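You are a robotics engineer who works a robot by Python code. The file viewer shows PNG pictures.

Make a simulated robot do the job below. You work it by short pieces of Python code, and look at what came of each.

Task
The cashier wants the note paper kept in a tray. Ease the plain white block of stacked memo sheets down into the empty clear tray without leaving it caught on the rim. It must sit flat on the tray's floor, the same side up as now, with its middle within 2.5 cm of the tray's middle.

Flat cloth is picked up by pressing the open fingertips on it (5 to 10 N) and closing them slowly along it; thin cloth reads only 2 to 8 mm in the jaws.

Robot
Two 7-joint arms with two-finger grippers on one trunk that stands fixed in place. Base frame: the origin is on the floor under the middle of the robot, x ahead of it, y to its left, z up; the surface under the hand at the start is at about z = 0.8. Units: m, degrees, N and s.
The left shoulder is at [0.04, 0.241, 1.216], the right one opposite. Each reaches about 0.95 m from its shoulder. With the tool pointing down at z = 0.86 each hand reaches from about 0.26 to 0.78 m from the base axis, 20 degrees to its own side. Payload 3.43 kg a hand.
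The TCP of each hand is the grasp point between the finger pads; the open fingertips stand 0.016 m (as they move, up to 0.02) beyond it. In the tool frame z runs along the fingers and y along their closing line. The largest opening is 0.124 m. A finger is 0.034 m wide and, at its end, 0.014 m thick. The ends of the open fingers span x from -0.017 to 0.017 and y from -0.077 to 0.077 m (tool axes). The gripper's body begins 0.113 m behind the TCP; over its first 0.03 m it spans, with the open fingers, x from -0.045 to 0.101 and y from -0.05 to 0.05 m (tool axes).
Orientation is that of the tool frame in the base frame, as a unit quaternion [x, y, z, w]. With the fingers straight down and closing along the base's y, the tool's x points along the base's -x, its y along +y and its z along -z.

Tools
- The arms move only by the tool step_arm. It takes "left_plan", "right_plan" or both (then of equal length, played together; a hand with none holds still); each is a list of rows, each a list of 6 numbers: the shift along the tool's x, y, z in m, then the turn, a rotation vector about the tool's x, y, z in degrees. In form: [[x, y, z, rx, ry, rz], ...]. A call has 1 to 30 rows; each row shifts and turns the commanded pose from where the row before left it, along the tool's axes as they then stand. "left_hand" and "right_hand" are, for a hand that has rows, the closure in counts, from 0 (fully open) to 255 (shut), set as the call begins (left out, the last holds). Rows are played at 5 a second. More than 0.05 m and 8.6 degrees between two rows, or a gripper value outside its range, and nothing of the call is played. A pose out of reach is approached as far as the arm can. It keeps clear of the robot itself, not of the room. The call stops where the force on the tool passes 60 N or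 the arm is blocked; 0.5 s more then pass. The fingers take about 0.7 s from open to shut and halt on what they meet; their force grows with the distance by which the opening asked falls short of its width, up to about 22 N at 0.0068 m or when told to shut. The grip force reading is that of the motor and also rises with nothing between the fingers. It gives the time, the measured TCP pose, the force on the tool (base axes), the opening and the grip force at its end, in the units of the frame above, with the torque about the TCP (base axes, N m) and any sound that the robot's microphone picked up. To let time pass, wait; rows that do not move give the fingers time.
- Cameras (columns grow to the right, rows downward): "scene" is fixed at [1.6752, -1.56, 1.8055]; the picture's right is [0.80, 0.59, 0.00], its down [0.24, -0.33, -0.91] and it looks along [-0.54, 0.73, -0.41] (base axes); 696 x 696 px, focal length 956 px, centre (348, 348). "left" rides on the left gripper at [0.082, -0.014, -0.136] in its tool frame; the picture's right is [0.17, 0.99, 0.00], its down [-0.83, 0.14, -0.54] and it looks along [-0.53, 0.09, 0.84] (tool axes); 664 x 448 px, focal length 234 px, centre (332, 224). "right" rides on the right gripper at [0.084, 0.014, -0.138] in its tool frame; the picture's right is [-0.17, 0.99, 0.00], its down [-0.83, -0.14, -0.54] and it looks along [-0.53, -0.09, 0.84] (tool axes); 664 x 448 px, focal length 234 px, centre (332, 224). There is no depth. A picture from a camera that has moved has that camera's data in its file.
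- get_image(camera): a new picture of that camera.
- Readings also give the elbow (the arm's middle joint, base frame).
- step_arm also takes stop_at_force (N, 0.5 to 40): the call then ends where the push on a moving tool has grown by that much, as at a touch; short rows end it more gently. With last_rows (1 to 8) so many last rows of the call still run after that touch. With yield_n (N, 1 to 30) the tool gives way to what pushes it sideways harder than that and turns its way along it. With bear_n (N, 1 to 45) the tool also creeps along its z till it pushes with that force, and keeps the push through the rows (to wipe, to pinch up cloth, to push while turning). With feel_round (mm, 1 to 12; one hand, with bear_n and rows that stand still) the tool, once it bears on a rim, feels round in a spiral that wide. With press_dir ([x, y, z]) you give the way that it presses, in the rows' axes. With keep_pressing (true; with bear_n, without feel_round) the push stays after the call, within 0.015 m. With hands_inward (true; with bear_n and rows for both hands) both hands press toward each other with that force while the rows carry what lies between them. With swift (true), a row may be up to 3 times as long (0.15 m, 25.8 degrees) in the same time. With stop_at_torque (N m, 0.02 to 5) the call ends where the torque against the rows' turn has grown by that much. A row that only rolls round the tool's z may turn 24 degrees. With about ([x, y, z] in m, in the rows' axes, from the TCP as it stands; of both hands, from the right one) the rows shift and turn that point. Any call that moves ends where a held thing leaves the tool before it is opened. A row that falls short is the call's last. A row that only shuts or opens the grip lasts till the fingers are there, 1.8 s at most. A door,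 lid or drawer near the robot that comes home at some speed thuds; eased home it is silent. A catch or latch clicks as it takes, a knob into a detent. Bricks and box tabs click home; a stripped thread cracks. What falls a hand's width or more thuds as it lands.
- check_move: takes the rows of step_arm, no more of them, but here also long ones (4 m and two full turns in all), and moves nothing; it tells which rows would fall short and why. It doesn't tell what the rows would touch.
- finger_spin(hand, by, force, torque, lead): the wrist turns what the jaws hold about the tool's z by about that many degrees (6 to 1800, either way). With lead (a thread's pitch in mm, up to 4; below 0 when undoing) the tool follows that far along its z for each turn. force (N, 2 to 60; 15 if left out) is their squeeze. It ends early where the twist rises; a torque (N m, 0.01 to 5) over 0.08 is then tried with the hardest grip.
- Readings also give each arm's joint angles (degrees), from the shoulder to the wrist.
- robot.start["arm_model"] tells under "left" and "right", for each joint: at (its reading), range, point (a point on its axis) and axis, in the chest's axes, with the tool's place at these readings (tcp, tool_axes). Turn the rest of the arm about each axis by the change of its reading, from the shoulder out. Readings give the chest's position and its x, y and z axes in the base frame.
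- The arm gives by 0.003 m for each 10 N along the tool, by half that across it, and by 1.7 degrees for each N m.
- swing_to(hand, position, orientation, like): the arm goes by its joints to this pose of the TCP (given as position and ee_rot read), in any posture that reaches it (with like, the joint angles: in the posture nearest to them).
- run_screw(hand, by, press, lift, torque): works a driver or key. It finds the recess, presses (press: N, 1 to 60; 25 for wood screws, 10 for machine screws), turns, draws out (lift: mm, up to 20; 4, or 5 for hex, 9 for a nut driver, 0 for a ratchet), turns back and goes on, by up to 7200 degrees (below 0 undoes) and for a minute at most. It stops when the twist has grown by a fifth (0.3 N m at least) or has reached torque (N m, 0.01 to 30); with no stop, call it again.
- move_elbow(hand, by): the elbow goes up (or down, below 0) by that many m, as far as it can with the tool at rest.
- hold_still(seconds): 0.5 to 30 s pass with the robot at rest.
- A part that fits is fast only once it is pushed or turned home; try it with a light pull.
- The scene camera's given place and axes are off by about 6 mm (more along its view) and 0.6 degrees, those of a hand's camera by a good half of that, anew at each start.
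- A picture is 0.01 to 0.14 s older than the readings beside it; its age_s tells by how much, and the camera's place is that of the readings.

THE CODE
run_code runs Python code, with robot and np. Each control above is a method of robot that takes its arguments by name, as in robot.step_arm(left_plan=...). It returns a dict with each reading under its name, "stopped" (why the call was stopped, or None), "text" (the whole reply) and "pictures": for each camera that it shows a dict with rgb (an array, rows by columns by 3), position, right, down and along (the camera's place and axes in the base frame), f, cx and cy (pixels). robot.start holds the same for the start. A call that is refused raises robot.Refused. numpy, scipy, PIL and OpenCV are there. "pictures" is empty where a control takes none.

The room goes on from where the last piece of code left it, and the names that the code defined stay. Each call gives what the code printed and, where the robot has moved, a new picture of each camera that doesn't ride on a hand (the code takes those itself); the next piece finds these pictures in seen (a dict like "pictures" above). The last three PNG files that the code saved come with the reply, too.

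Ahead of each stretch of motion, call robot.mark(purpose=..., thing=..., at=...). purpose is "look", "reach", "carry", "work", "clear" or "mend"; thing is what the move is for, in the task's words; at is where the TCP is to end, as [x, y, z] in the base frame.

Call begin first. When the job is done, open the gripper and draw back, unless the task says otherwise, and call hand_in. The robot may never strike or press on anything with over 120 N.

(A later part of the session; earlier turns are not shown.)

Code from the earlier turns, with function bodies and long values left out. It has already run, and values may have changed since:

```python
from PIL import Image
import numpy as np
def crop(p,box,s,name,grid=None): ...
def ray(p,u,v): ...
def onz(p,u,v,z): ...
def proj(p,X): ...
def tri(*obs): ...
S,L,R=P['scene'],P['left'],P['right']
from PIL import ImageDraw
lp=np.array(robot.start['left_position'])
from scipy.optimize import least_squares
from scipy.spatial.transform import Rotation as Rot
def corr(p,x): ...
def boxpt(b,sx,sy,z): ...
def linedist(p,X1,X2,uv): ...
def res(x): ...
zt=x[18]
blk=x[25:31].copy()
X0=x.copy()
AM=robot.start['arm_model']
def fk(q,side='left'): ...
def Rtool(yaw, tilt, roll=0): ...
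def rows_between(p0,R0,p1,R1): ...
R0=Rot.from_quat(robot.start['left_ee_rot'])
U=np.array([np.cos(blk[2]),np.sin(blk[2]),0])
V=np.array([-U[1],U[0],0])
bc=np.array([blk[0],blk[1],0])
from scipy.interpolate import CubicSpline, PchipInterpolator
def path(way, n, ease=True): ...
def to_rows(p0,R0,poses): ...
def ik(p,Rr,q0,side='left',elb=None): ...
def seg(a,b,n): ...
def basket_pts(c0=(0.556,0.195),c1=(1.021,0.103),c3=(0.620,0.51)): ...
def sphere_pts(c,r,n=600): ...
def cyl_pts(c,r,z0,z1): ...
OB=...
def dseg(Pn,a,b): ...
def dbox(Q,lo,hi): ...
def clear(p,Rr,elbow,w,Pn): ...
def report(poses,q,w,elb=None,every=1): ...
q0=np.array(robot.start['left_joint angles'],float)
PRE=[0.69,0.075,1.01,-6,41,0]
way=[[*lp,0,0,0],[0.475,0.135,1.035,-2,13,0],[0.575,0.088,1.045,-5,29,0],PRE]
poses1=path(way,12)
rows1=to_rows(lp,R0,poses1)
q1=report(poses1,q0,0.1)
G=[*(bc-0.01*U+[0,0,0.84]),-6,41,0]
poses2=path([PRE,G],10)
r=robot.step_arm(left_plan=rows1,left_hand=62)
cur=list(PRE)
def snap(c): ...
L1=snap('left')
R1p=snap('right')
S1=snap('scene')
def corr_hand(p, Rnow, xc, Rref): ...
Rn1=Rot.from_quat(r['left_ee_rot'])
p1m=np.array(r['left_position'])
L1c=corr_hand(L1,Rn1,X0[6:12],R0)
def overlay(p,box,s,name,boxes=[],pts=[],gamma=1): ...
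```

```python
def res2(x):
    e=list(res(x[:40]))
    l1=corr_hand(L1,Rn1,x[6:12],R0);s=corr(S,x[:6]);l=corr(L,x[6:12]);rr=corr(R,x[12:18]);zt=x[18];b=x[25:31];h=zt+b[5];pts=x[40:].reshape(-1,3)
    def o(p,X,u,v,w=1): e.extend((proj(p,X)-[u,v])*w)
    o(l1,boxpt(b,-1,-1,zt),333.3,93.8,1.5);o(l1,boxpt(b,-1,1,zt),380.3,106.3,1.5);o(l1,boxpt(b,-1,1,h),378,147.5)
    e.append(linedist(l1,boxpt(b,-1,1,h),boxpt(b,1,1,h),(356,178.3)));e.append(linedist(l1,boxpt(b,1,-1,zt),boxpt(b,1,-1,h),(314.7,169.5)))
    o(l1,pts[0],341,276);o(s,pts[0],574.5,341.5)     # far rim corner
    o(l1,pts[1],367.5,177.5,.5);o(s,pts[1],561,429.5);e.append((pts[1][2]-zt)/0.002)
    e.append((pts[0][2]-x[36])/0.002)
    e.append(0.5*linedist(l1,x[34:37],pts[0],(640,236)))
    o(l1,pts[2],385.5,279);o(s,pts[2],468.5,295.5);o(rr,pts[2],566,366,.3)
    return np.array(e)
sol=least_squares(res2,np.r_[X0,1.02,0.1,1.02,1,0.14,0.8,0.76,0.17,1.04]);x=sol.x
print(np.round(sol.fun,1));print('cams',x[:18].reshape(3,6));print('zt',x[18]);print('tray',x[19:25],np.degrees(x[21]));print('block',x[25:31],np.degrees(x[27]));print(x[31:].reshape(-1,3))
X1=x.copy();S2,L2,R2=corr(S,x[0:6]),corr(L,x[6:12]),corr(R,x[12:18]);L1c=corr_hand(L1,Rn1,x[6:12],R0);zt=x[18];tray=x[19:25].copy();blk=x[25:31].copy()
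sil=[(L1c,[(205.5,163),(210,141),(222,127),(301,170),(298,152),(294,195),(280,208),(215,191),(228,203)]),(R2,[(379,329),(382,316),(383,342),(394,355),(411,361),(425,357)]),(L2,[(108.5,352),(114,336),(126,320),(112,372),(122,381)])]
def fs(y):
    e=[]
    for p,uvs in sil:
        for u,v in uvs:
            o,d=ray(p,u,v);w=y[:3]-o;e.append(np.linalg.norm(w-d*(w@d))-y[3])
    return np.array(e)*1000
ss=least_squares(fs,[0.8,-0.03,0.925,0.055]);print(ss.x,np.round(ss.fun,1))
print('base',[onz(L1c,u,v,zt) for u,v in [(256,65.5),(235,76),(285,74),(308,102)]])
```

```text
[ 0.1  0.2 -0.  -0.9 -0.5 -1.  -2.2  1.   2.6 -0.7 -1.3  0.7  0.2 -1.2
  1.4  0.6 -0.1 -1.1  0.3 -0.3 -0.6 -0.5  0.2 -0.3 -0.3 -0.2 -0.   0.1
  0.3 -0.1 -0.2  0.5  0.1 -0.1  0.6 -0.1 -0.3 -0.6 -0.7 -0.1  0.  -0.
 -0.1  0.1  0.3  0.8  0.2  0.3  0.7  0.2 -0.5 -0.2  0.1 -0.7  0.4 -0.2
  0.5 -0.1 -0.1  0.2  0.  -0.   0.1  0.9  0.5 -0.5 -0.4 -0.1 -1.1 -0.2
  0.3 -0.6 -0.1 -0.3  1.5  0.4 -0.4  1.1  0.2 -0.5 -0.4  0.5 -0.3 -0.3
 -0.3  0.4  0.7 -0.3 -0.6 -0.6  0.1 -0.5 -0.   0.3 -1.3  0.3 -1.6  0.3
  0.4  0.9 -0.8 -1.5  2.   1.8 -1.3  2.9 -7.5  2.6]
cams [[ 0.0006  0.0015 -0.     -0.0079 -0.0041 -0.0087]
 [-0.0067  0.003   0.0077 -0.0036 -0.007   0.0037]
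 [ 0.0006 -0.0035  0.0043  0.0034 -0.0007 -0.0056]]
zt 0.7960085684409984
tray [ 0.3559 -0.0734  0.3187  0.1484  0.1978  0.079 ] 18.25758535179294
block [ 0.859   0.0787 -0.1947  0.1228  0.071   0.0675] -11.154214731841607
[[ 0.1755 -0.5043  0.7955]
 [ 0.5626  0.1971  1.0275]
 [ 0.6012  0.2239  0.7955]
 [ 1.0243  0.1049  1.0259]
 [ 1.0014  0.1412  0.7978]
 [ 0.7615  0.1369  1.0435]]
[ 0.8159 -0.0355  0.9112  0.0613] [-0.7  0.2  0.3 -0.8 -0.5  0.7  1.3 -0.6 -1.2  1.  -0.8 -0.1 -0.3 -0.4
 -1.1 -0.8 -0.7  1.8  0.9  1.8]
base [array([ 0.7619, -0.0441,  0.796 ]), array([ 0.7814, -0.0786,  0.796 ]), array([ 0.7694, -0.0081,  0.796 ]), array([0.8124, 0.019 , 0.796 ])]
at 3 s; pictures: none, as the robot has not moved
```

```python
rr_=robot.get_image(camera='left');L1b=rr_['pictures']['left'];print(rr_['text'][:300]);print(L1b['position'],L1['position'],L1b['along'],L1['along'])
import cv2
g=lambda p:cv2.cvtColor(p['rgb'],cv2.COLOR_RGB2GRAY).astype(np.float32)[40:200,100:440]
print(cv2.phaseCorrelate(g(L1),g(L1b)))
sol=least_squares(lambda x:res2(x)[:-2],X1,loss='soft_l1');x=sol.x
print(np.round(sol.fun,1));print('cams',x[:18].reshape(3,6));print('zt',x[18]);print('tray',x[19:25],np.degrees(x[21]));print('block',x[25:31],np.degrees(x[27]));print(x[31:].reshape(-1,3))
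X1=x.copy();S2,L2,R2=corr(S,x[0:6]),corr(L,x[6:12]),corr(R,x[12:18]);L1c=corr_hand(L1,Rn1,x[6:12],R0);zt=x[18];tray=x[19:25].copy();blk=x[25:31].copy()
sil=[(L1c,sil[0][1]),(R2,sil[1][1]),(L2,sil[2][1])]
ss=least_squares(fs,[0.8,-0.03,0.925,0.055]);print(ss.x,np.round(ss.fun,1))
overlay(L1b|{k:L1c[k] for k in('position','right','down','along')},(195,55,405,220),7,'a.png',[(blk,zt,zt+blk[5])],sphere_pts(ss.x[:3],ss.x[3]),gamma=4)
overlay(S2,(440,360,560,470),8,'b.png',[(blk,zt,zt+blk[5])])
overlay(R2,(360,265,470,375),8,'c.png',[(blk,zt,zt+blk[5])],sphere_pts(ss.x[:3],ss.x[3]))
```

```text
taken
[0.5393 0.075  1.0592] [0.5393 0.075  1.0592] [ 0.9584 -0.0082 -0.2855] [ 0.9584 -0.0082 -0.2855]
((-0.012149837966546784, 0.0013692498404225262), 0.9836590510441198)
[ 0.2  0.3 -0.1 -0.9 -0.3 -1.  -2.7  0.3  2.  -0.  -1.3  0.2 -0.4 -0.5
  1.4 -0.3 -0.4 -0.1  0.4  0.1 -0.4 -0.2  0.3  0.  -0.1  0.   0.   0.2
  0.2 -0.  -0.2  0.4 -0.1 -0.1  0.2 -0.2 -0.1 -0.4 -0.5  0.1 -0.2  0.1
 -0.1 -0.1  0.3  0.4 -0.1 -0.1  0.6  0.3 -0.3 -0.2 -0.  -0.4  0.5 -0.2
  0.3  0.   0.1  0.1 -0.1 -0.8  0.3 -0.   0.8 -0.6  0.2 -0.  -0.8 -0.1
  0.2 -0.4 -0.9 -0.1  0.3  0.2  0.2  0.7  0.  -0.3 -0.1  0.3 -0.   0.2
 -0.5  0.4  0.4 -0.1 -0.3 -0.5  0.1 -0.2  0.4  0.1 -0.5  0.3 -1.2  0.1
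  0.3  0.7 -0.8 -0.8  0.1  0.5 -0.2  5.3]
cams [[ 0.0013  0.0016 -0.0006 -0.008  -0.003  -0.0086]
 [-0.008   0.0009  0.0059 -0.0001 -0.0067  0.0009]
 [-0.0011 -0.0014  0.0042 -0.0017 -0.002  -0.0005]]
zt 0.7970571978821118
tray [ 0.3544 -0.073   0.3229  0.148   0.1978  0.0783] 18.499403326251763
block [ 0.8574  0.0774 -0.198   0.1266  0.0696  0.0675] -11.346709062508138
[[ 0.1761 -0.5052  0.7967]
 [ 0.5583  0.1962  1.0264]
 [ 0.5968  0.2227  0.797 ]
 [ 1.0241  0.1037  1.0248]
 [ 1.0007  0.1405  0.7984]
 [ 0.7656  0.1341  1.0403]]
[ 0.8088 -0.034   0.9131  0.0602] [-1.4 -0.2  0.2 -1.  -0.4  0.1  0.3 -1.6 -2.3  0.5 -1.7  0.   0.7  1.3
  1.  -0.4  0.4  3.6  0.2  0.6]
at 3 s; pictures: a.png, b.png, c.png
```

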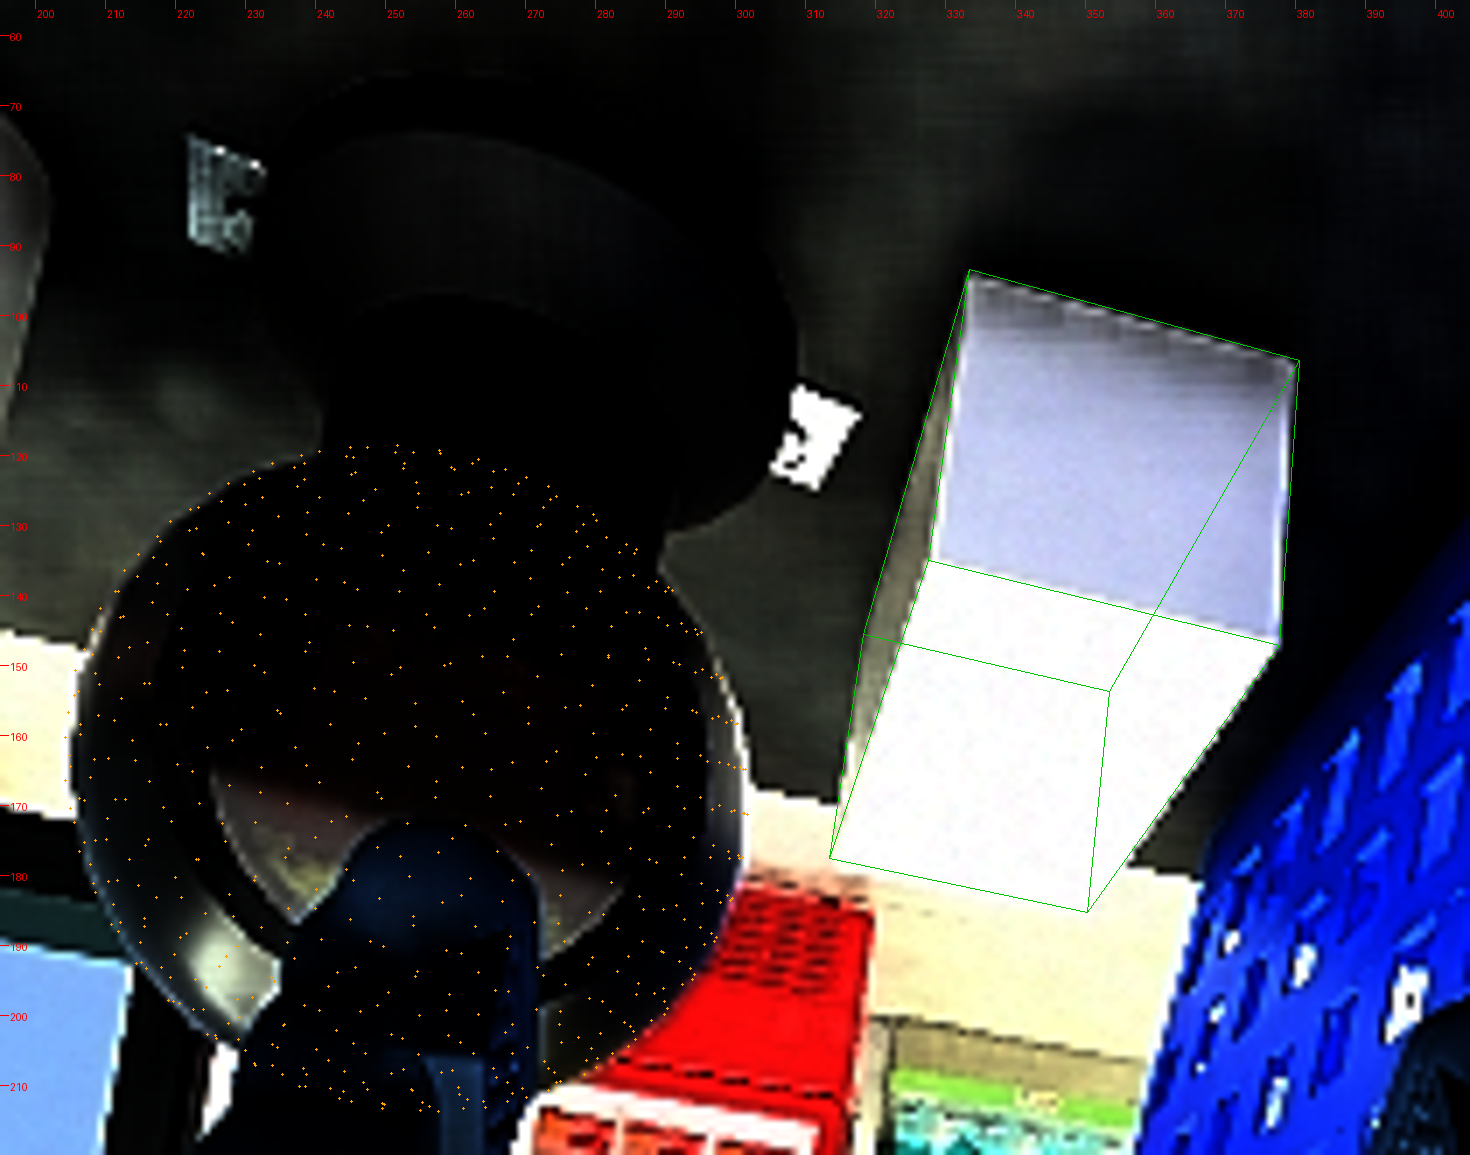

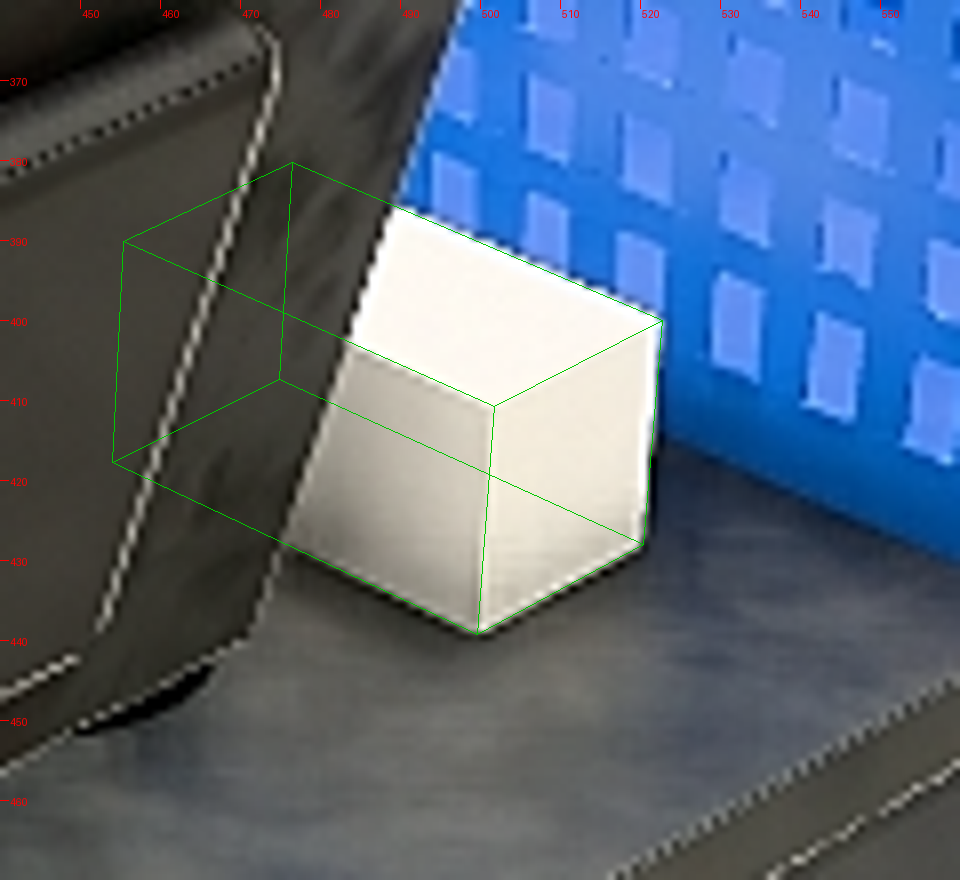

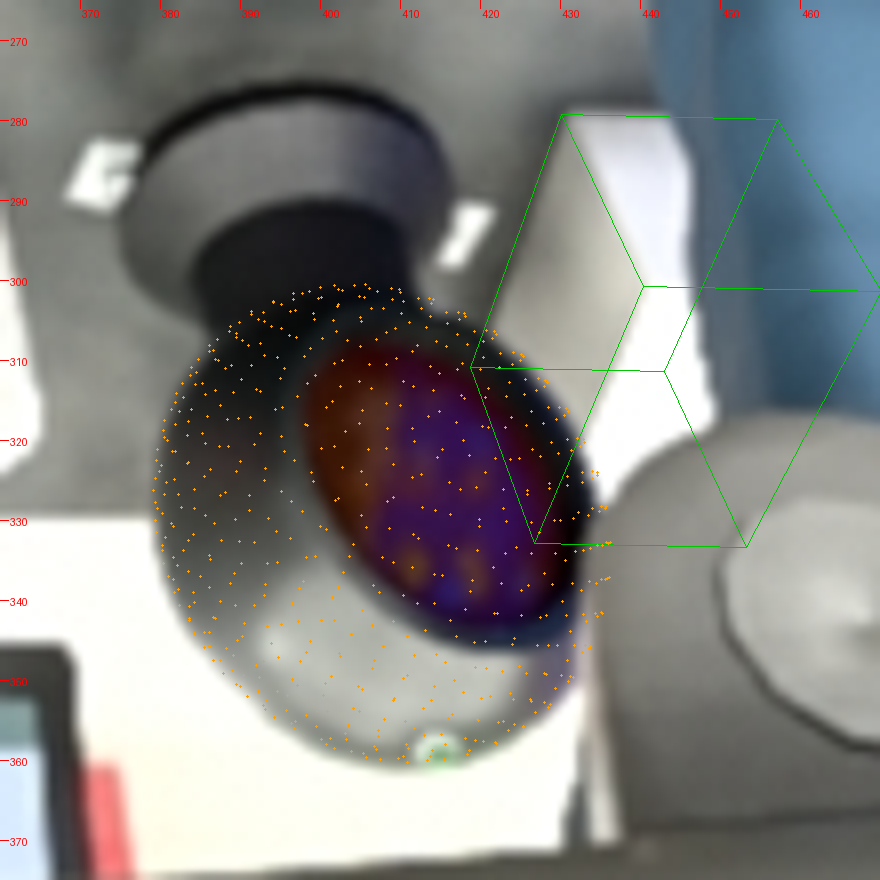

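```python
def onx(p,pt,Rr,u,v,xx):
    o,d=ray(p,u,v);o=Rr.inv().apply(o-pt);d=Rr.inv().apply(d);return o+d*(xx-o[0])/d[0]
for nm,uv,xx in [('outerL',(470,392),.015),('outerL',(405,510),.015),('outerL',(338,680),.015),('outerR',(855,430),.015),('outerR',(900,550),.015),('outerR',(975,730),.015),('padL',(528,475),-.015),('padR',(790,512),-.015),('inL',(508,490),-.015),('inL',(480,620),-.015),('inR',(810,525),-.015),('inR',(836,680),-.015),('padL near',(530,385),.015),('padR near',(802,418),.015)]:
    print(nm,onx(L1,p1m,Rn1,uv[0]/2,uv[1]/2,xx))
crop(L1,(160,160,500,390),4,'a.png',10)
U=np.array([np.cos(blk[2]),np.sin(blk[2]),0]);V=np.array([-U[1],U[0],0]);bc=np.array([blk[0],blk[1],0])
OB={'basket':basket_pts(),'scanner':np.vstack([sphere_pts([0.809,-0.034,0.913],0.060,3000),cyl_pts([0.81,-0.033],0.054,zt,zt+0.025)])}
def clear(p,Rr,elbow,w,Pn):
    Q=Rr.inv().apply(Pn-p);wr=p+Rr.apply([0,0,-0.245]);f=1
    zs=np.linspace(0.02,-0.113,8)
    for a,b in zip(zs[:-1],zs[1:]):
        o=np.interp(-(a+b)/2,[0,0.1],[w/2+0.016,0.053])
        f=min(f,dbox(Q,[-.017,-o,b],[.017,o,a]))
    return dict(fing=f,body=dbox(Q,[-.045,-.052,-.16],[.045,.052,-.113]),cam=dbox(Q,[0,-.035,-.175],[.105,.02,-.113]),wrist=np.linalg.norm(Pn-wr,axis=1).min()-0.05,fore=dseg(Pn,wr,elbow)-0.046)
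qn=np.array(r['left_joint angles'],float)
for ez in (1.125,1.2,1.26,1.3):
    q=qn.copy()
    for k in range(6): q=ik(p1m,Rn1,q,elb=ez)
    print('elbow',ez,np.round(q),fk(q)[2][3])
    for yaw,tilt in ((-8,42),(-8,46),(-11,44)):
        G=[*(bc-0.012*U+0.002*V+[0,0,0.834]),yaw,tilt,0]
        M=[*(bc-0.10*U-0.003*V+[0,0,0.895]),yaw,tilt,0]
        ps=path([PRE,M,G],12);qq=q.copy();mn=None
        for p,Rr in ps:
            qq=ik(p,Rr,qq);e=fk(qq)[2][3]
            c=np.array([list(clear(p,Rr,e,0.088,Pn).values()) for Pn in OB.values()]);mn=c if mn is None else np.minimum(mn,c)
        print('  ',yaw,tilt,np.round(mn*1000).astype(int).tolist(),np.round(qq))
```

```text
outerL [ 0.015  -0.0585 -0.016 ]
outerL [ 0.015  -0.0537 -0.0656]
outerL [ 0.015  -0.0472 -0.099 ]
outerR [ 0.015   0.0594 -0.0036]
outerR [ 0.015   0.0502 -0.0589]
outerR [ 0.015   0.0449 -0.0977]
padL [-0.015  -0.0433 -0.0113]
padR [-0.015   0.0451 -0.0124]
inL [-0.015  -0.0473 -0.0201]
inL [-0.015  -0.0406 -0.0665]
inR [-0.015   0.0507 -0.0179]
inR [-0.015   0.0422 -0.0723]
padL near [ 0.015  -0.0442 -0.0064]
padR near [ 0.015   0.0422 -0.0007]
elbow 1.125 [ 73.  26. -70.  96.  71. -99.  89.] [0.3701 0.3755 1.125 ]
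   -8 42 [[15, 10, 46, 14, -16], [5, 19, 41, 103, 107]] [ 68.   4. -73.  33.  58. -49.  44.]
   -8 46 [[16, 10, 47, 15, -24], [5, 21, 44, 107, 111]] [ 67.   7. -76.  39.  51. -46.  51.]
   -11 44 [[12, 6, 40, 5, -26], [6, 23, 47, 110, 114]] [ 67.   6. -74.  37.  57. -46.  42.]
elbow 1.2 [ 87.  28. -90.  96.  75. -85.  94.] [0.3768 0.3876 1.2   ]
   -8 42 [[15, 10, 46, 14, -12], [5, 19, 41, 103, 107]] [ 73.   4. -90.  33.  68. -44.  48.]
   -8 46 [[16, 10, 47, 15, -16], [5, 21, 44, 107, 111]] [ 72.   7. -93.  39.  60. -41.  57.]
   -11 44 [[12, 6, 40, 5, -21], [6, 23, 47, 110, 114]] [ 72.   7. -91.  37.  67. -41.  46.]
elbow 1.26 [  99.   27. -105.   96.   77.  -74.   97.] [0.377  0.3807 1.26  ]
   -8 42 [[15, 10, 46, 14, -6], [5, 19, 41, 103, 107]] [  76.    4. -103.   33.   77.  -40.   50.]
   -8 46 [[16, 10, 47, 15, -11], [5, 21, 44, 107, 111]] [  77.    6. -107.   39.   68.  -36.   61.]
   -11 44 [[12, 6, 40, 5, -15], [6, 23, 47, 110, 114]] [  77.    6. -104.   37.   75.  -36.   49.]
elbow 1.3 [ 106.   24. -116.   96.   78.  -66.   99.] [0.3745 0.3675 1.3   ]
   -8 42 [[15, 10, 46, 14, 0], [5, 19, 41, 103, 107]] [  79.    3. -111.   33.   84.  -37.   51.]
   -8 46 [[16, 10, 47, 15, -6], [5, 21, 44, 107, 111]] [  80.    5. -116.   39.   73.  -32.   63.]
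   -11 44 [[12, 6, 40, 5, -9], [6, 23, 47, 110, 114]] [  79.    5. -113.   37.   81.  -33.   50.]
at 3 s; pictures: a.png
```

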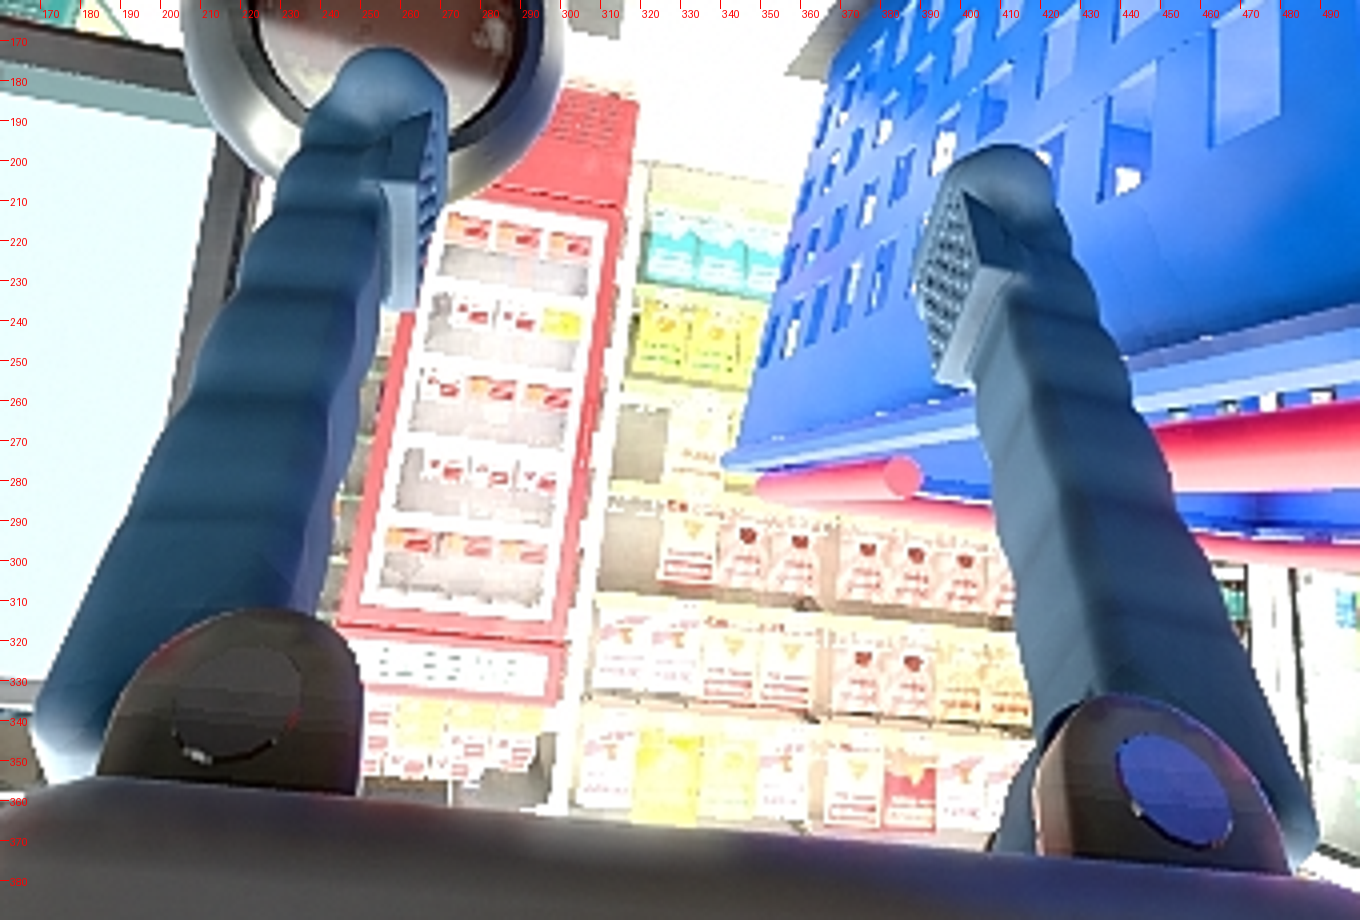

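```python
S1c=corr(S1,X1[:6])
box=(60,130,460,350);s=4
im=Image.fromarray(S1['rgb']).crop(box).resize((1600,880),Image.BICUBIC);d=ImageDraw.Draw(im)
for side,q in (('left',qn),('right',AM['right']['at'])):
    tcp,Rt,pts,axs,_=fk(q,side)
    for t in (0,0.06,0.11,0.16,0.21,0.26):
        p=pts[5]+t*(pts[4]-pts[5])/np.linalg.norm(pts[4]-pts[5]);u,v=(proj(S1c,p)-box[:2])*s
        rr=(0.047 if t==0 else 0.037)*956/((p-S1c['position'])@S1c['along'])*s;d.ellipse([u-rr,v-rr,u+rr,v+rr],outline='cyan')
im.save('a.png')
BL=np.vstack([seg(boxpt(blk,-1,sy,z),boxpt(blk,1,sy,z),40) for sy in(-1,1) for z in np.linspace(zt+0.01,zt+blk[5],8)])
def clear(p,Rr,elbow,w,Pn):
    Q=Rr.inv().apply(Pn-p);wr=p+Rr.apply([0,0,-0.245]);f=1
    zs=np.linspace(0.02,-0.113,8)
    for a,b in zip(zs[:-1],zs[1:]):
        o=np.interp(-(a+b)/2,[0,0.1],[w/2+0.015,0.049])
        f=min(f,dbox(Q,[-.017,-o,b],[.017,o,a]))
    m=wr+(elbow-wr)*0.6
    return dict(fing=f,body=dbox(Q,[-.045,-.051,-.16],[.045,.051,-.113]),cam=dbox(Q,[0,-.035,-.175],[.105,.02,-.113]),wrist=np.linalg.norm(Pn-wr,axis=1).min()-0.048,fore=min(dseg(Pn,wr,m)-0.038,dseg(Pn,m,elbow)-0.045))
def clear_blk(p,Rr,w):
    Q=Rr.inv().apply(BL-p);m=(abs(Q[:,0])<0.017)&(Q[:,2]<0.018)
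    if not m.any(): return 0.05
    inner=np.interp(-Q[m,2],[-0.018,0.012,0.02,0.067],[w/2+0.001,w/2-0.002,w/2+0.001,0.041+(w-0.094)*0.2])
    return (inner-abs(Q[m,1])).min()
def evalp(q,way,w,n=10,show=False):
    ps=path(way,n);qq=q.copy();mn=None;cb=1
    for p,Rr in ps:
        qq=ik(p,Rr,qq);e=fk(qq)[2][3]
        c=np.array([list(clear(p,Rr,e,w,Pn).values()) for Pn in OB.values()]);mn=c if mn is None else np.minimum(mn,c);cb=min(cb,clear_blk(p,Rr,w))
        if show: print(np.round(p,3),np.round(c*1000).astype(int).tolist(),round(clear_blk(p,Rr,w)*1000,1),np.round(qq))
    return np.round(mn*1000).astype(int).tolist(),round(cb*1000,1),np.round(qq)
Q={}
for ez in (1.125,1.25,1.33):
    q=qn.copy()
    for k in range(8): q=ik(p1m,Rn1,q,elb=ez)
    Q[ez]=q;print('elbow',ez,np.round(q),fk(q)[2][3])
    for yaw,tilt,du,z in ((-7,41,-.012,0.836),(-7,38,-.018,0.836),(-4,41,-.012,0.836),(-7,44,-.012,0.84)):
        G=[*(bc+du*U+0.003*V+[0,0,z]),yaw,tilt,0]
        M=[*(bc-0.088*U-0.002*V+[0,0,0.90]),yaw,tilt-3,0]
        print('  ',yaw,tilt,du,z,evalp(q,[PRE,M,G],0.09))
```

```text
elbow 1.125 [ 73.  26. -70.  96.  71. -99.  89.] [0.3701 0.3755 1.125 ]
   -7 41 -0.012 0.836 ([[15, 9, 45, 17, -1], [6, 20, 40, 105, 115]], np.float64(4.9), array([ 69.,   3., -73.,  32.,  58., -50.,  44.]))
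   -7 38 -0.018 0.836 ([[15, 8, 43, 17, 3], [6, 22, 42, 107, 117]], np.float64(4.9), array([ 69.,   2., -72.,  30.,  62., -53.,  42.]))
   -4 41 -0.012 0.836 ([[15, 12, 50, 26, 5], [7, 17, 36, 100, 110]], np.float64(3.9), array([ 69.,   2., -74.,  31.,  57., -51.,  49.]))
   -7 44 -0.012 0.84 ([[15, 10, 46, 18, -5], [7, 23, 42, 109, 119]], np.float64(4.7), array([ 68.,   6., -74.,  38.,  54., -49.,  50.]))
elbow 1.25 [  97.   27. -103.   96.   77.  -76.   96.] [0.3773 0.3829 1.25  ]
   -7 41 -0.012 0.836 ([[15, 9, 45, 17, 9], [6, 20, 40, 105, 115]], np.float64(4.9), array([  76.,    3., -100.,   32.,   77.,  -42.,   49.]))
   -7 38 -0.018 0.836 ([[15, 8, 43, 17, 13], [6, 22, 42, 107, 117]], np.float64(4.9), array([ 76.,   3., -98.,  30.,  82., -46.,  46.]))
   -4 41 -0.012 0.836 ([[15, 12, 50, 26, 15], [7, 17, 36, 100, 110]], np.float64(3.9), array([  76.,    2., -101.,   31.,   76.,  -44.,   54.]))
   -7 44 -0.012 0.84 ([[15, 10, 46, 18, 4], [7, 23, 42, 109, 119]], np.float64(4.7), array([  77.,    6., -102.,   38.,   71.,  -40.,   57.]))
elbow 1.33 [ 112.   22. -123.   96.   79.  -59.  100.] [0.3709 0.3521 1.33  ]
   -7 41 -0.012 0.836 ([[15, 9, 45, 17, 17], [6, 20, 40, 105, 115]], np.float64(4.9), array([  80.,    2., -117.,   32.,   90.,  -37.,   50.]))
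   -7 38 -0.018 0.836 ([[15, 8, 43, 17, 21], [6, 22, 42, 107, 117]], np.float64(4.9), array([  80.,    1., -115.,   30.,   95.,  -41.,   46.]))
   -4 41 -0.012 0.836 ([[15, 12, 50, 26, 24], [7, 17, 36, 100, 110]], np.float64(3.9), array([  80.,    1., -118.,   31.,   89.,  -38.,   55.]))
   -7 44 -0.012 0.84 ([[15, 10, 46, 18, 14], [7, 23, 42, 109, 119]], np.float64(4.7), array([  82.,    4., -121.,   38.,   82.,  -33.,   60.]))
at 3 s; pictures: a.png
```

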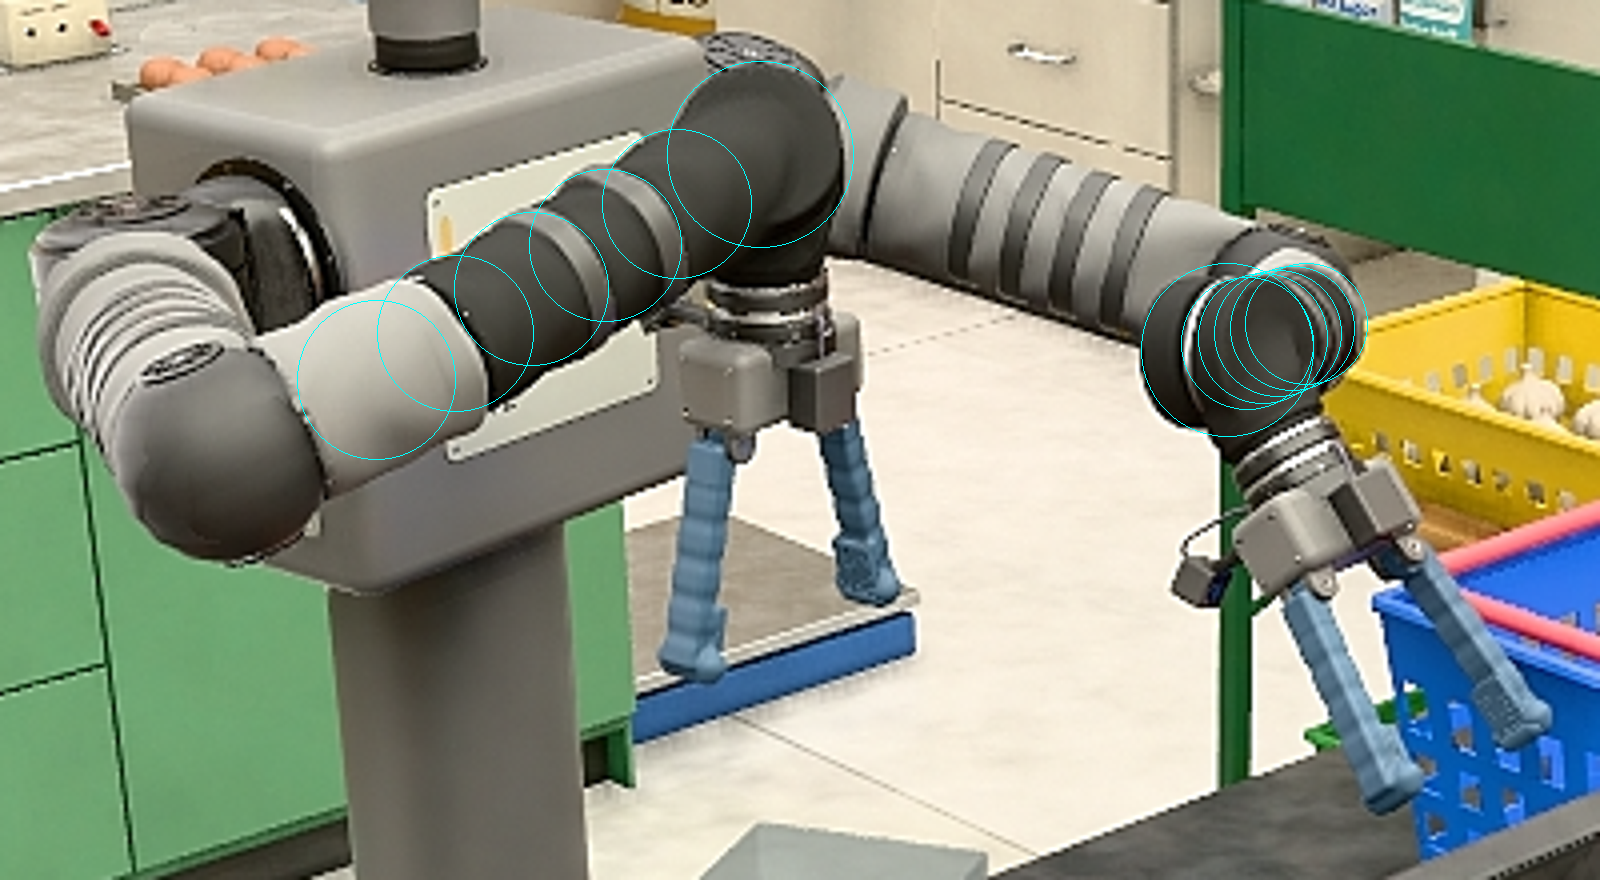

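```python
G=[*(bc-0.012*U+0.003*V+[0,0,0.836]),-6,40,0]
M=[*(bc-0.088*U-0.003*V+[0,0,0.90]),-6,38,0]
robot.mark(purpose='reach',thing='white block of memo sheets',at=[float(v) for v in G[:3]])
r=robot.move_elbow(hand='left',by=0.18)
print(r['stopped'],r['left_position'],r['left_ee_rot'],r['left_joint angles'],r['left_elbow'])
qn=np.array(r['left_joint angles'],float)
print(evalp(qn,[PRE,M],0.09,7,True));print(evalp(qn,[PRE,M,G],0.09,10))
```

```text
None [0.6889, 0.0742, 1.0105] [0.048, 0.935, -0.019, 0.352] [105.8, 24.7, -114.8, 96.6, 77.7, -66.4, 99.0] [0.3799, 0.3695, 1.2964]
[0.697 0.076 1.001] [[30, 58, 82, 135, 142], [74, 204, 210, 297, 307]] 50.0 [ 105.   24. -115.   95.   77.  -65.   97.]
[0.708 0.079 0.985] [[28, 47, 76, 120, 126], [57, 185, 192, 280, 290]] 50.0 [ 103.   24. -115.   91.   77.  -63.   95.]
[0.723 0.082 0.965] [[25, 37, 68, 103, 107], [38, 163, 171, 258, 268]] 50.0 [ 100.   23. -115.   87.   76.  -61.   92.]
[0.738 0.085 0.945] [[22, 29, 60, 85, 88], [21, 139, 150, 236, 246]] 50.0 [  98.   21. -115.   82.   76.  -58.   89.]
[0.752 0.088 0.925] [[19, 21, 54, 69, 72], [11, 118, 130, 215, 225]] 50.0 [  95.   20. -115.   77.   76.  -56.   85.]
[0.764 0.09  0.909] [[17, 15, 51, 57, 58], [8, 101, 115, 198, 208]] 50.0 [  93.   18. -115.   73.   77.  -53.   82.]
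[0.77  0.092 0.9  ] [[16, 13, 48, 50, 51], [9, 92, 107, 189, 199]] 50.0 [  92.   18. -115.   70.   77.  -52.   79.]
([[16, 13, 48, 50, 51], [8, 92, 107, 189, 199]], 50.0, array([  92.,   18., -115.,   70.,   77.,  -52.,   79.]))
([[16, 10, 47, 20, 17], [6, 19, 38, 102, 112]], np.float64(4.8), array([  78.,    1., -109.,   29.,   87.,  -41.,   48.]))
at 5 s; pictures: scene
```

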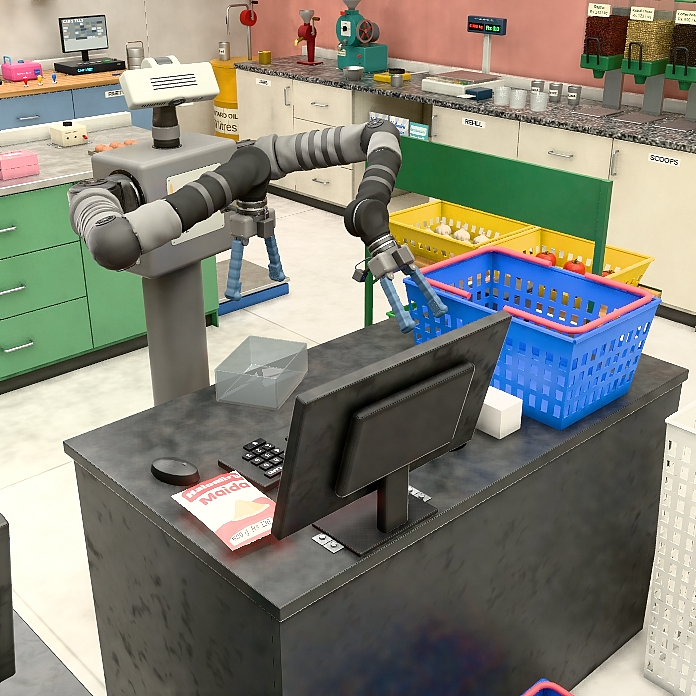

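```python
M=[*(bc-0.092*U-0.002*V+[0,0,0.897]),-6,38,0]
def go(way,n,ease=True,**kw):
    global cur,r
    rows=to_rows(np.array(cur[:3]),Rtool(*cur[3:]),path([cur]+way,n,ease))
    c=robot.check_move(left_plan=rows)['text']
    if 'every row is in reach' not in c: print(c);return
    r=robot.step_arm(left_plan=rows,**kw);cur=list(way[-1])
    print(r['stopped'],*[f"{k[5:]}={r[k]}" for k in r if k.startswith('left_')],'aim',np.round(cur,4), r['text'][r['text'].find('chest axes')+60:])
go([M],9,left_hand=70)
L3=snap('left');p3=np.array(r['left_position']);Rn3=Rot.from_quat(r['left_ee_rot']);L3c=corr_hand(L3,Rn3,X1[6:12],R0)
overlay(L3c,(100,40,564,340),3,'a.png',[(blk,zt,zt+blk[5])],sphere_pts(ss.x[:3],ss.x[3]),gamma=1.5)
```

```text
None position=[0.7676, 0.0937, 0.8999] ee_rot=[0.05, 0.943, -0.017, 0.329] contact_force=[0.3, 0.6, -0.8] moment=[0.0, -0.06, 0.02] gripper_width=0.0902 grasp_force=0.1 joint angles=[92.6, 18.1, -116.5, 71.7, 75.7, -51.4, 81.3] elbow=[0.3962, 0.3276, 1.217] aim [ 0.7668  0.0936  0.897  -6.     38.      0.    ] 001, 1.0]]
at 7 s; pictures: scene, a.png
```

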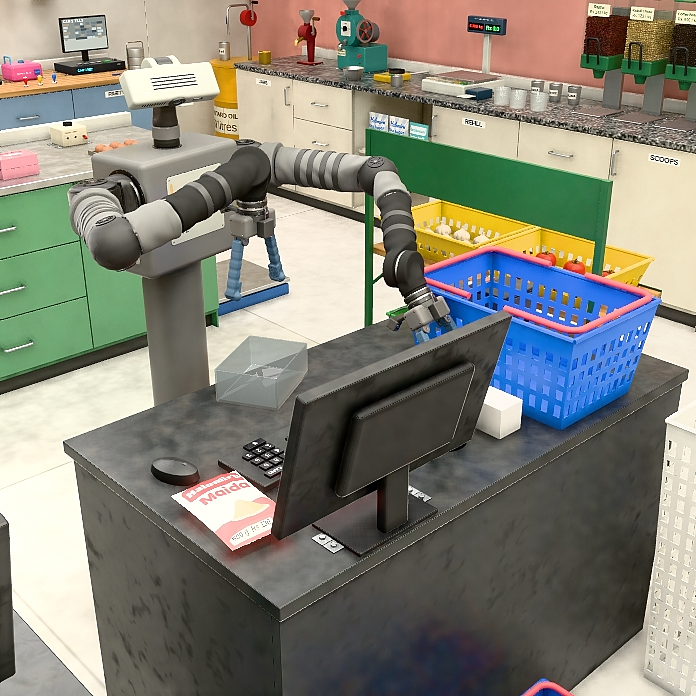

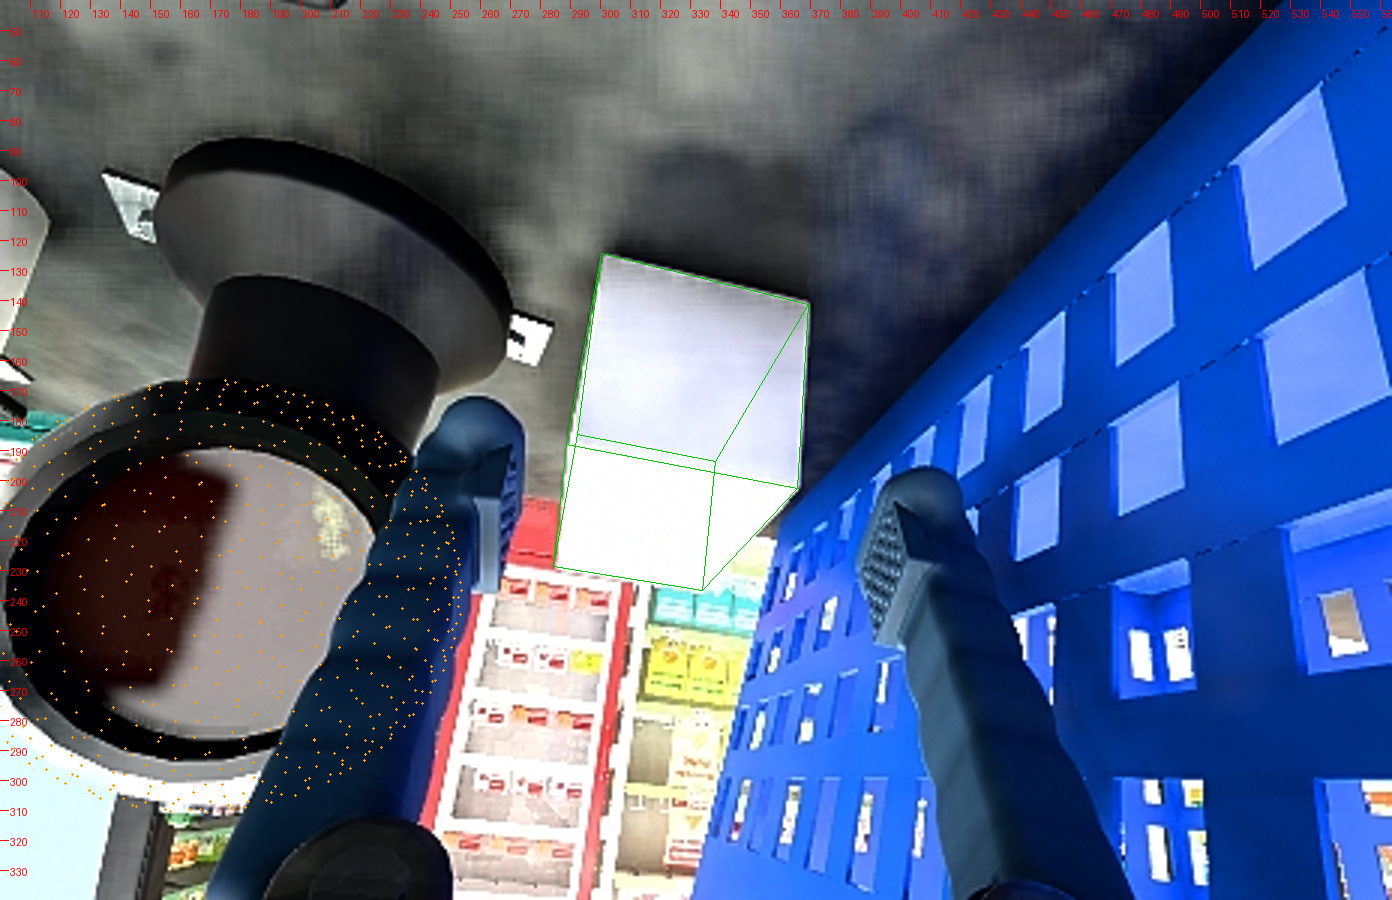

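```python
G=[*(bc-0.011*U+0.003*V+[0,0,0.835]),-6,40,0]
go([G],8,ease=False,stop_at_force=7)
L4=snap('left');p4=np.array(r['left_position']);Rn4=Rot.from_quat(r['left_ee_rot']);L4c=corr_hand(L4,Rn4,X1[6:12],R0)
overlay(L4c,(100,40,564,400),3,'a.png',[(blk,zt,zt+blk[5])],gamma=1.5)
print('rel',(p4-bc)@U,(p4-bc)@V)
```

```text
None position=[0.8483, 0.083, 0.8355] ee_rot=[0.049, 0.938, -0.02, 0.344] contact_force=[-0.8, -0.1, -0.1] moment=[0.01, 0.02, -0.01] gripper_width=0.0902 grasp_force=0.0 joint angles=[77.9, 1.1, -108.3, 28.7, 86.6, -40.4, 47.8] elbow=[0.3977, 0.221, 1.1283] aim [ 0.8472  0.0825  0.835  -6.     40.      0.    ] 0]]
rel -0.009989555526861333 0.0036849171722520184
at 12 s; pictures: scene, a.png
```

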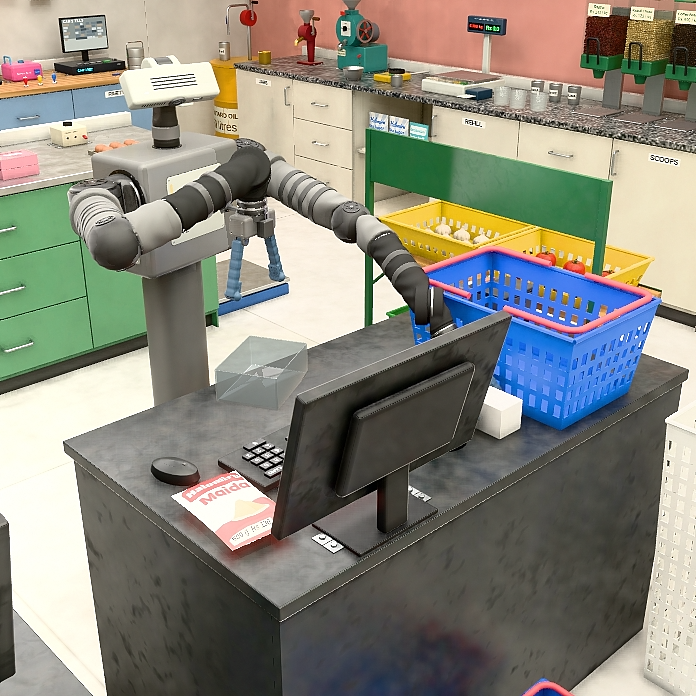

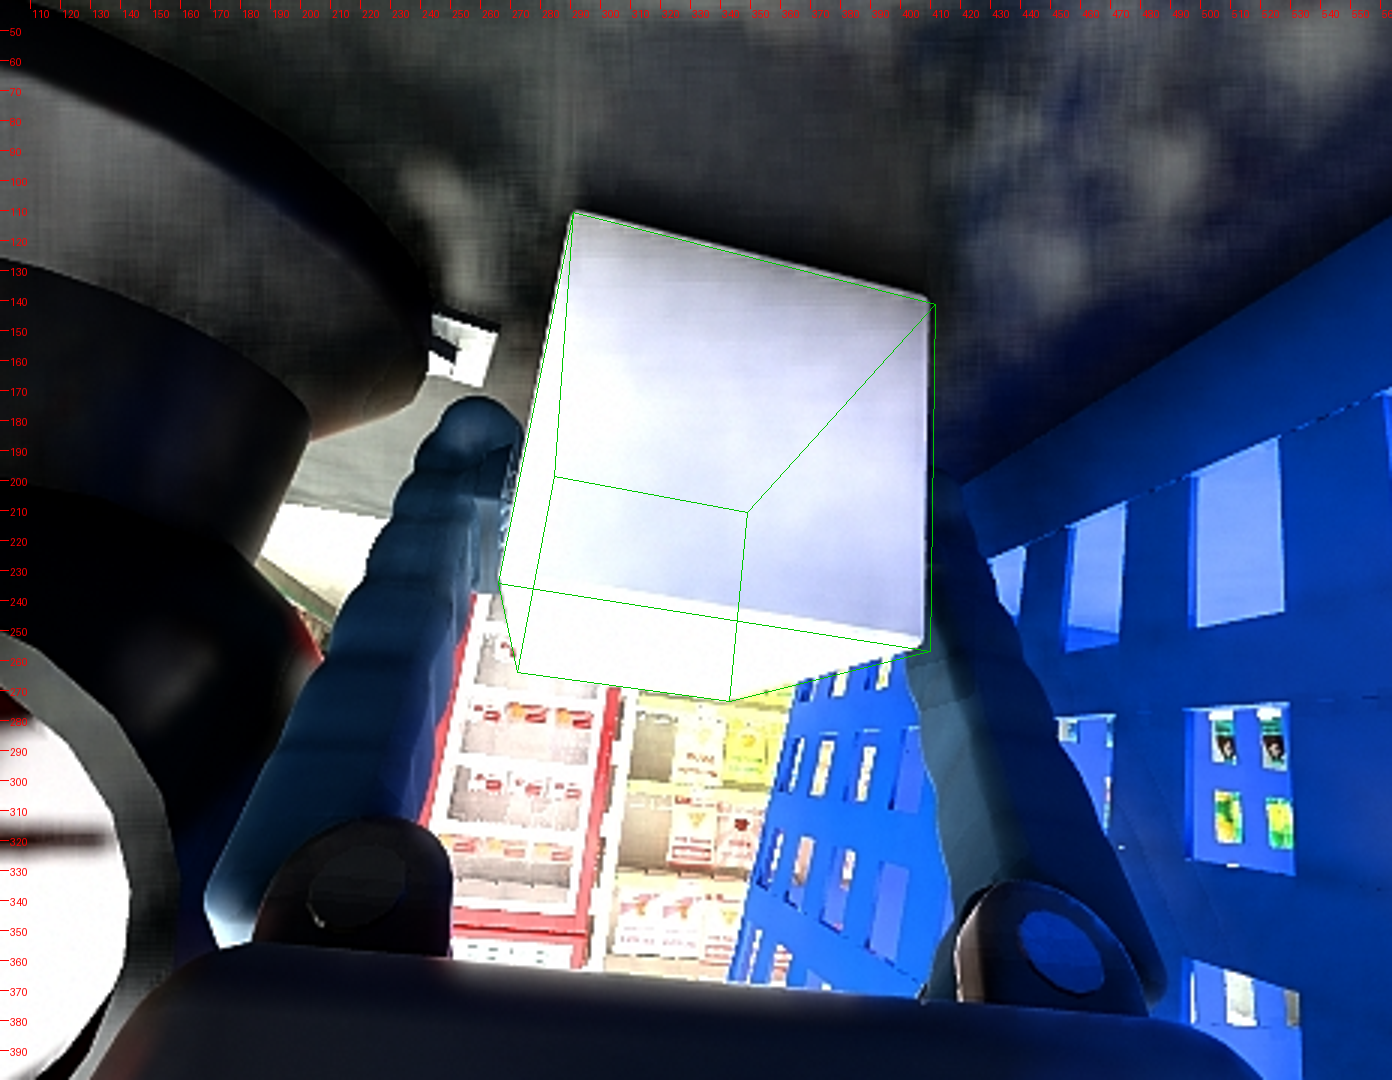

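```python
r=robot.step_arm(left_plan=[[0,0,0,0,0,0]],left_hand=255)
print(r['stopped'],*[f"{k[5:]}={r[k]}" for k in r if k.startswith('left_')])
L5=snap('left');p5=np.array(r['left_position']);Rn5=Rot.from_quat(r['left_ee_rot']);L5c=corr_hand(L5,Rn5,X1[6:12],R0)
overlay(L5c,(200,80,480,320),5,'a.png',[(blk,zt,zt+blk[5])],gamma=2)
```

```text
None position=[0.8483, 0.0828, 0.8353] ee_rot=[0.051, 0.938, -0.02, 0.343] contact_force=[-1.4, 0.4, 0.2] mean force=[-0.13, -0.43, 0.19] moment=[-0.1, -0.07, -0.04] gripper_width=0.0712 grasp_force=21.1 joint angles=[77.8, 1.0, -107.8, 28.1, 87.0, -40.4, 46.6] elbow=[0.3959, 0.2204, 1.1284]
at 13 s; pictures: scene, a.png
```

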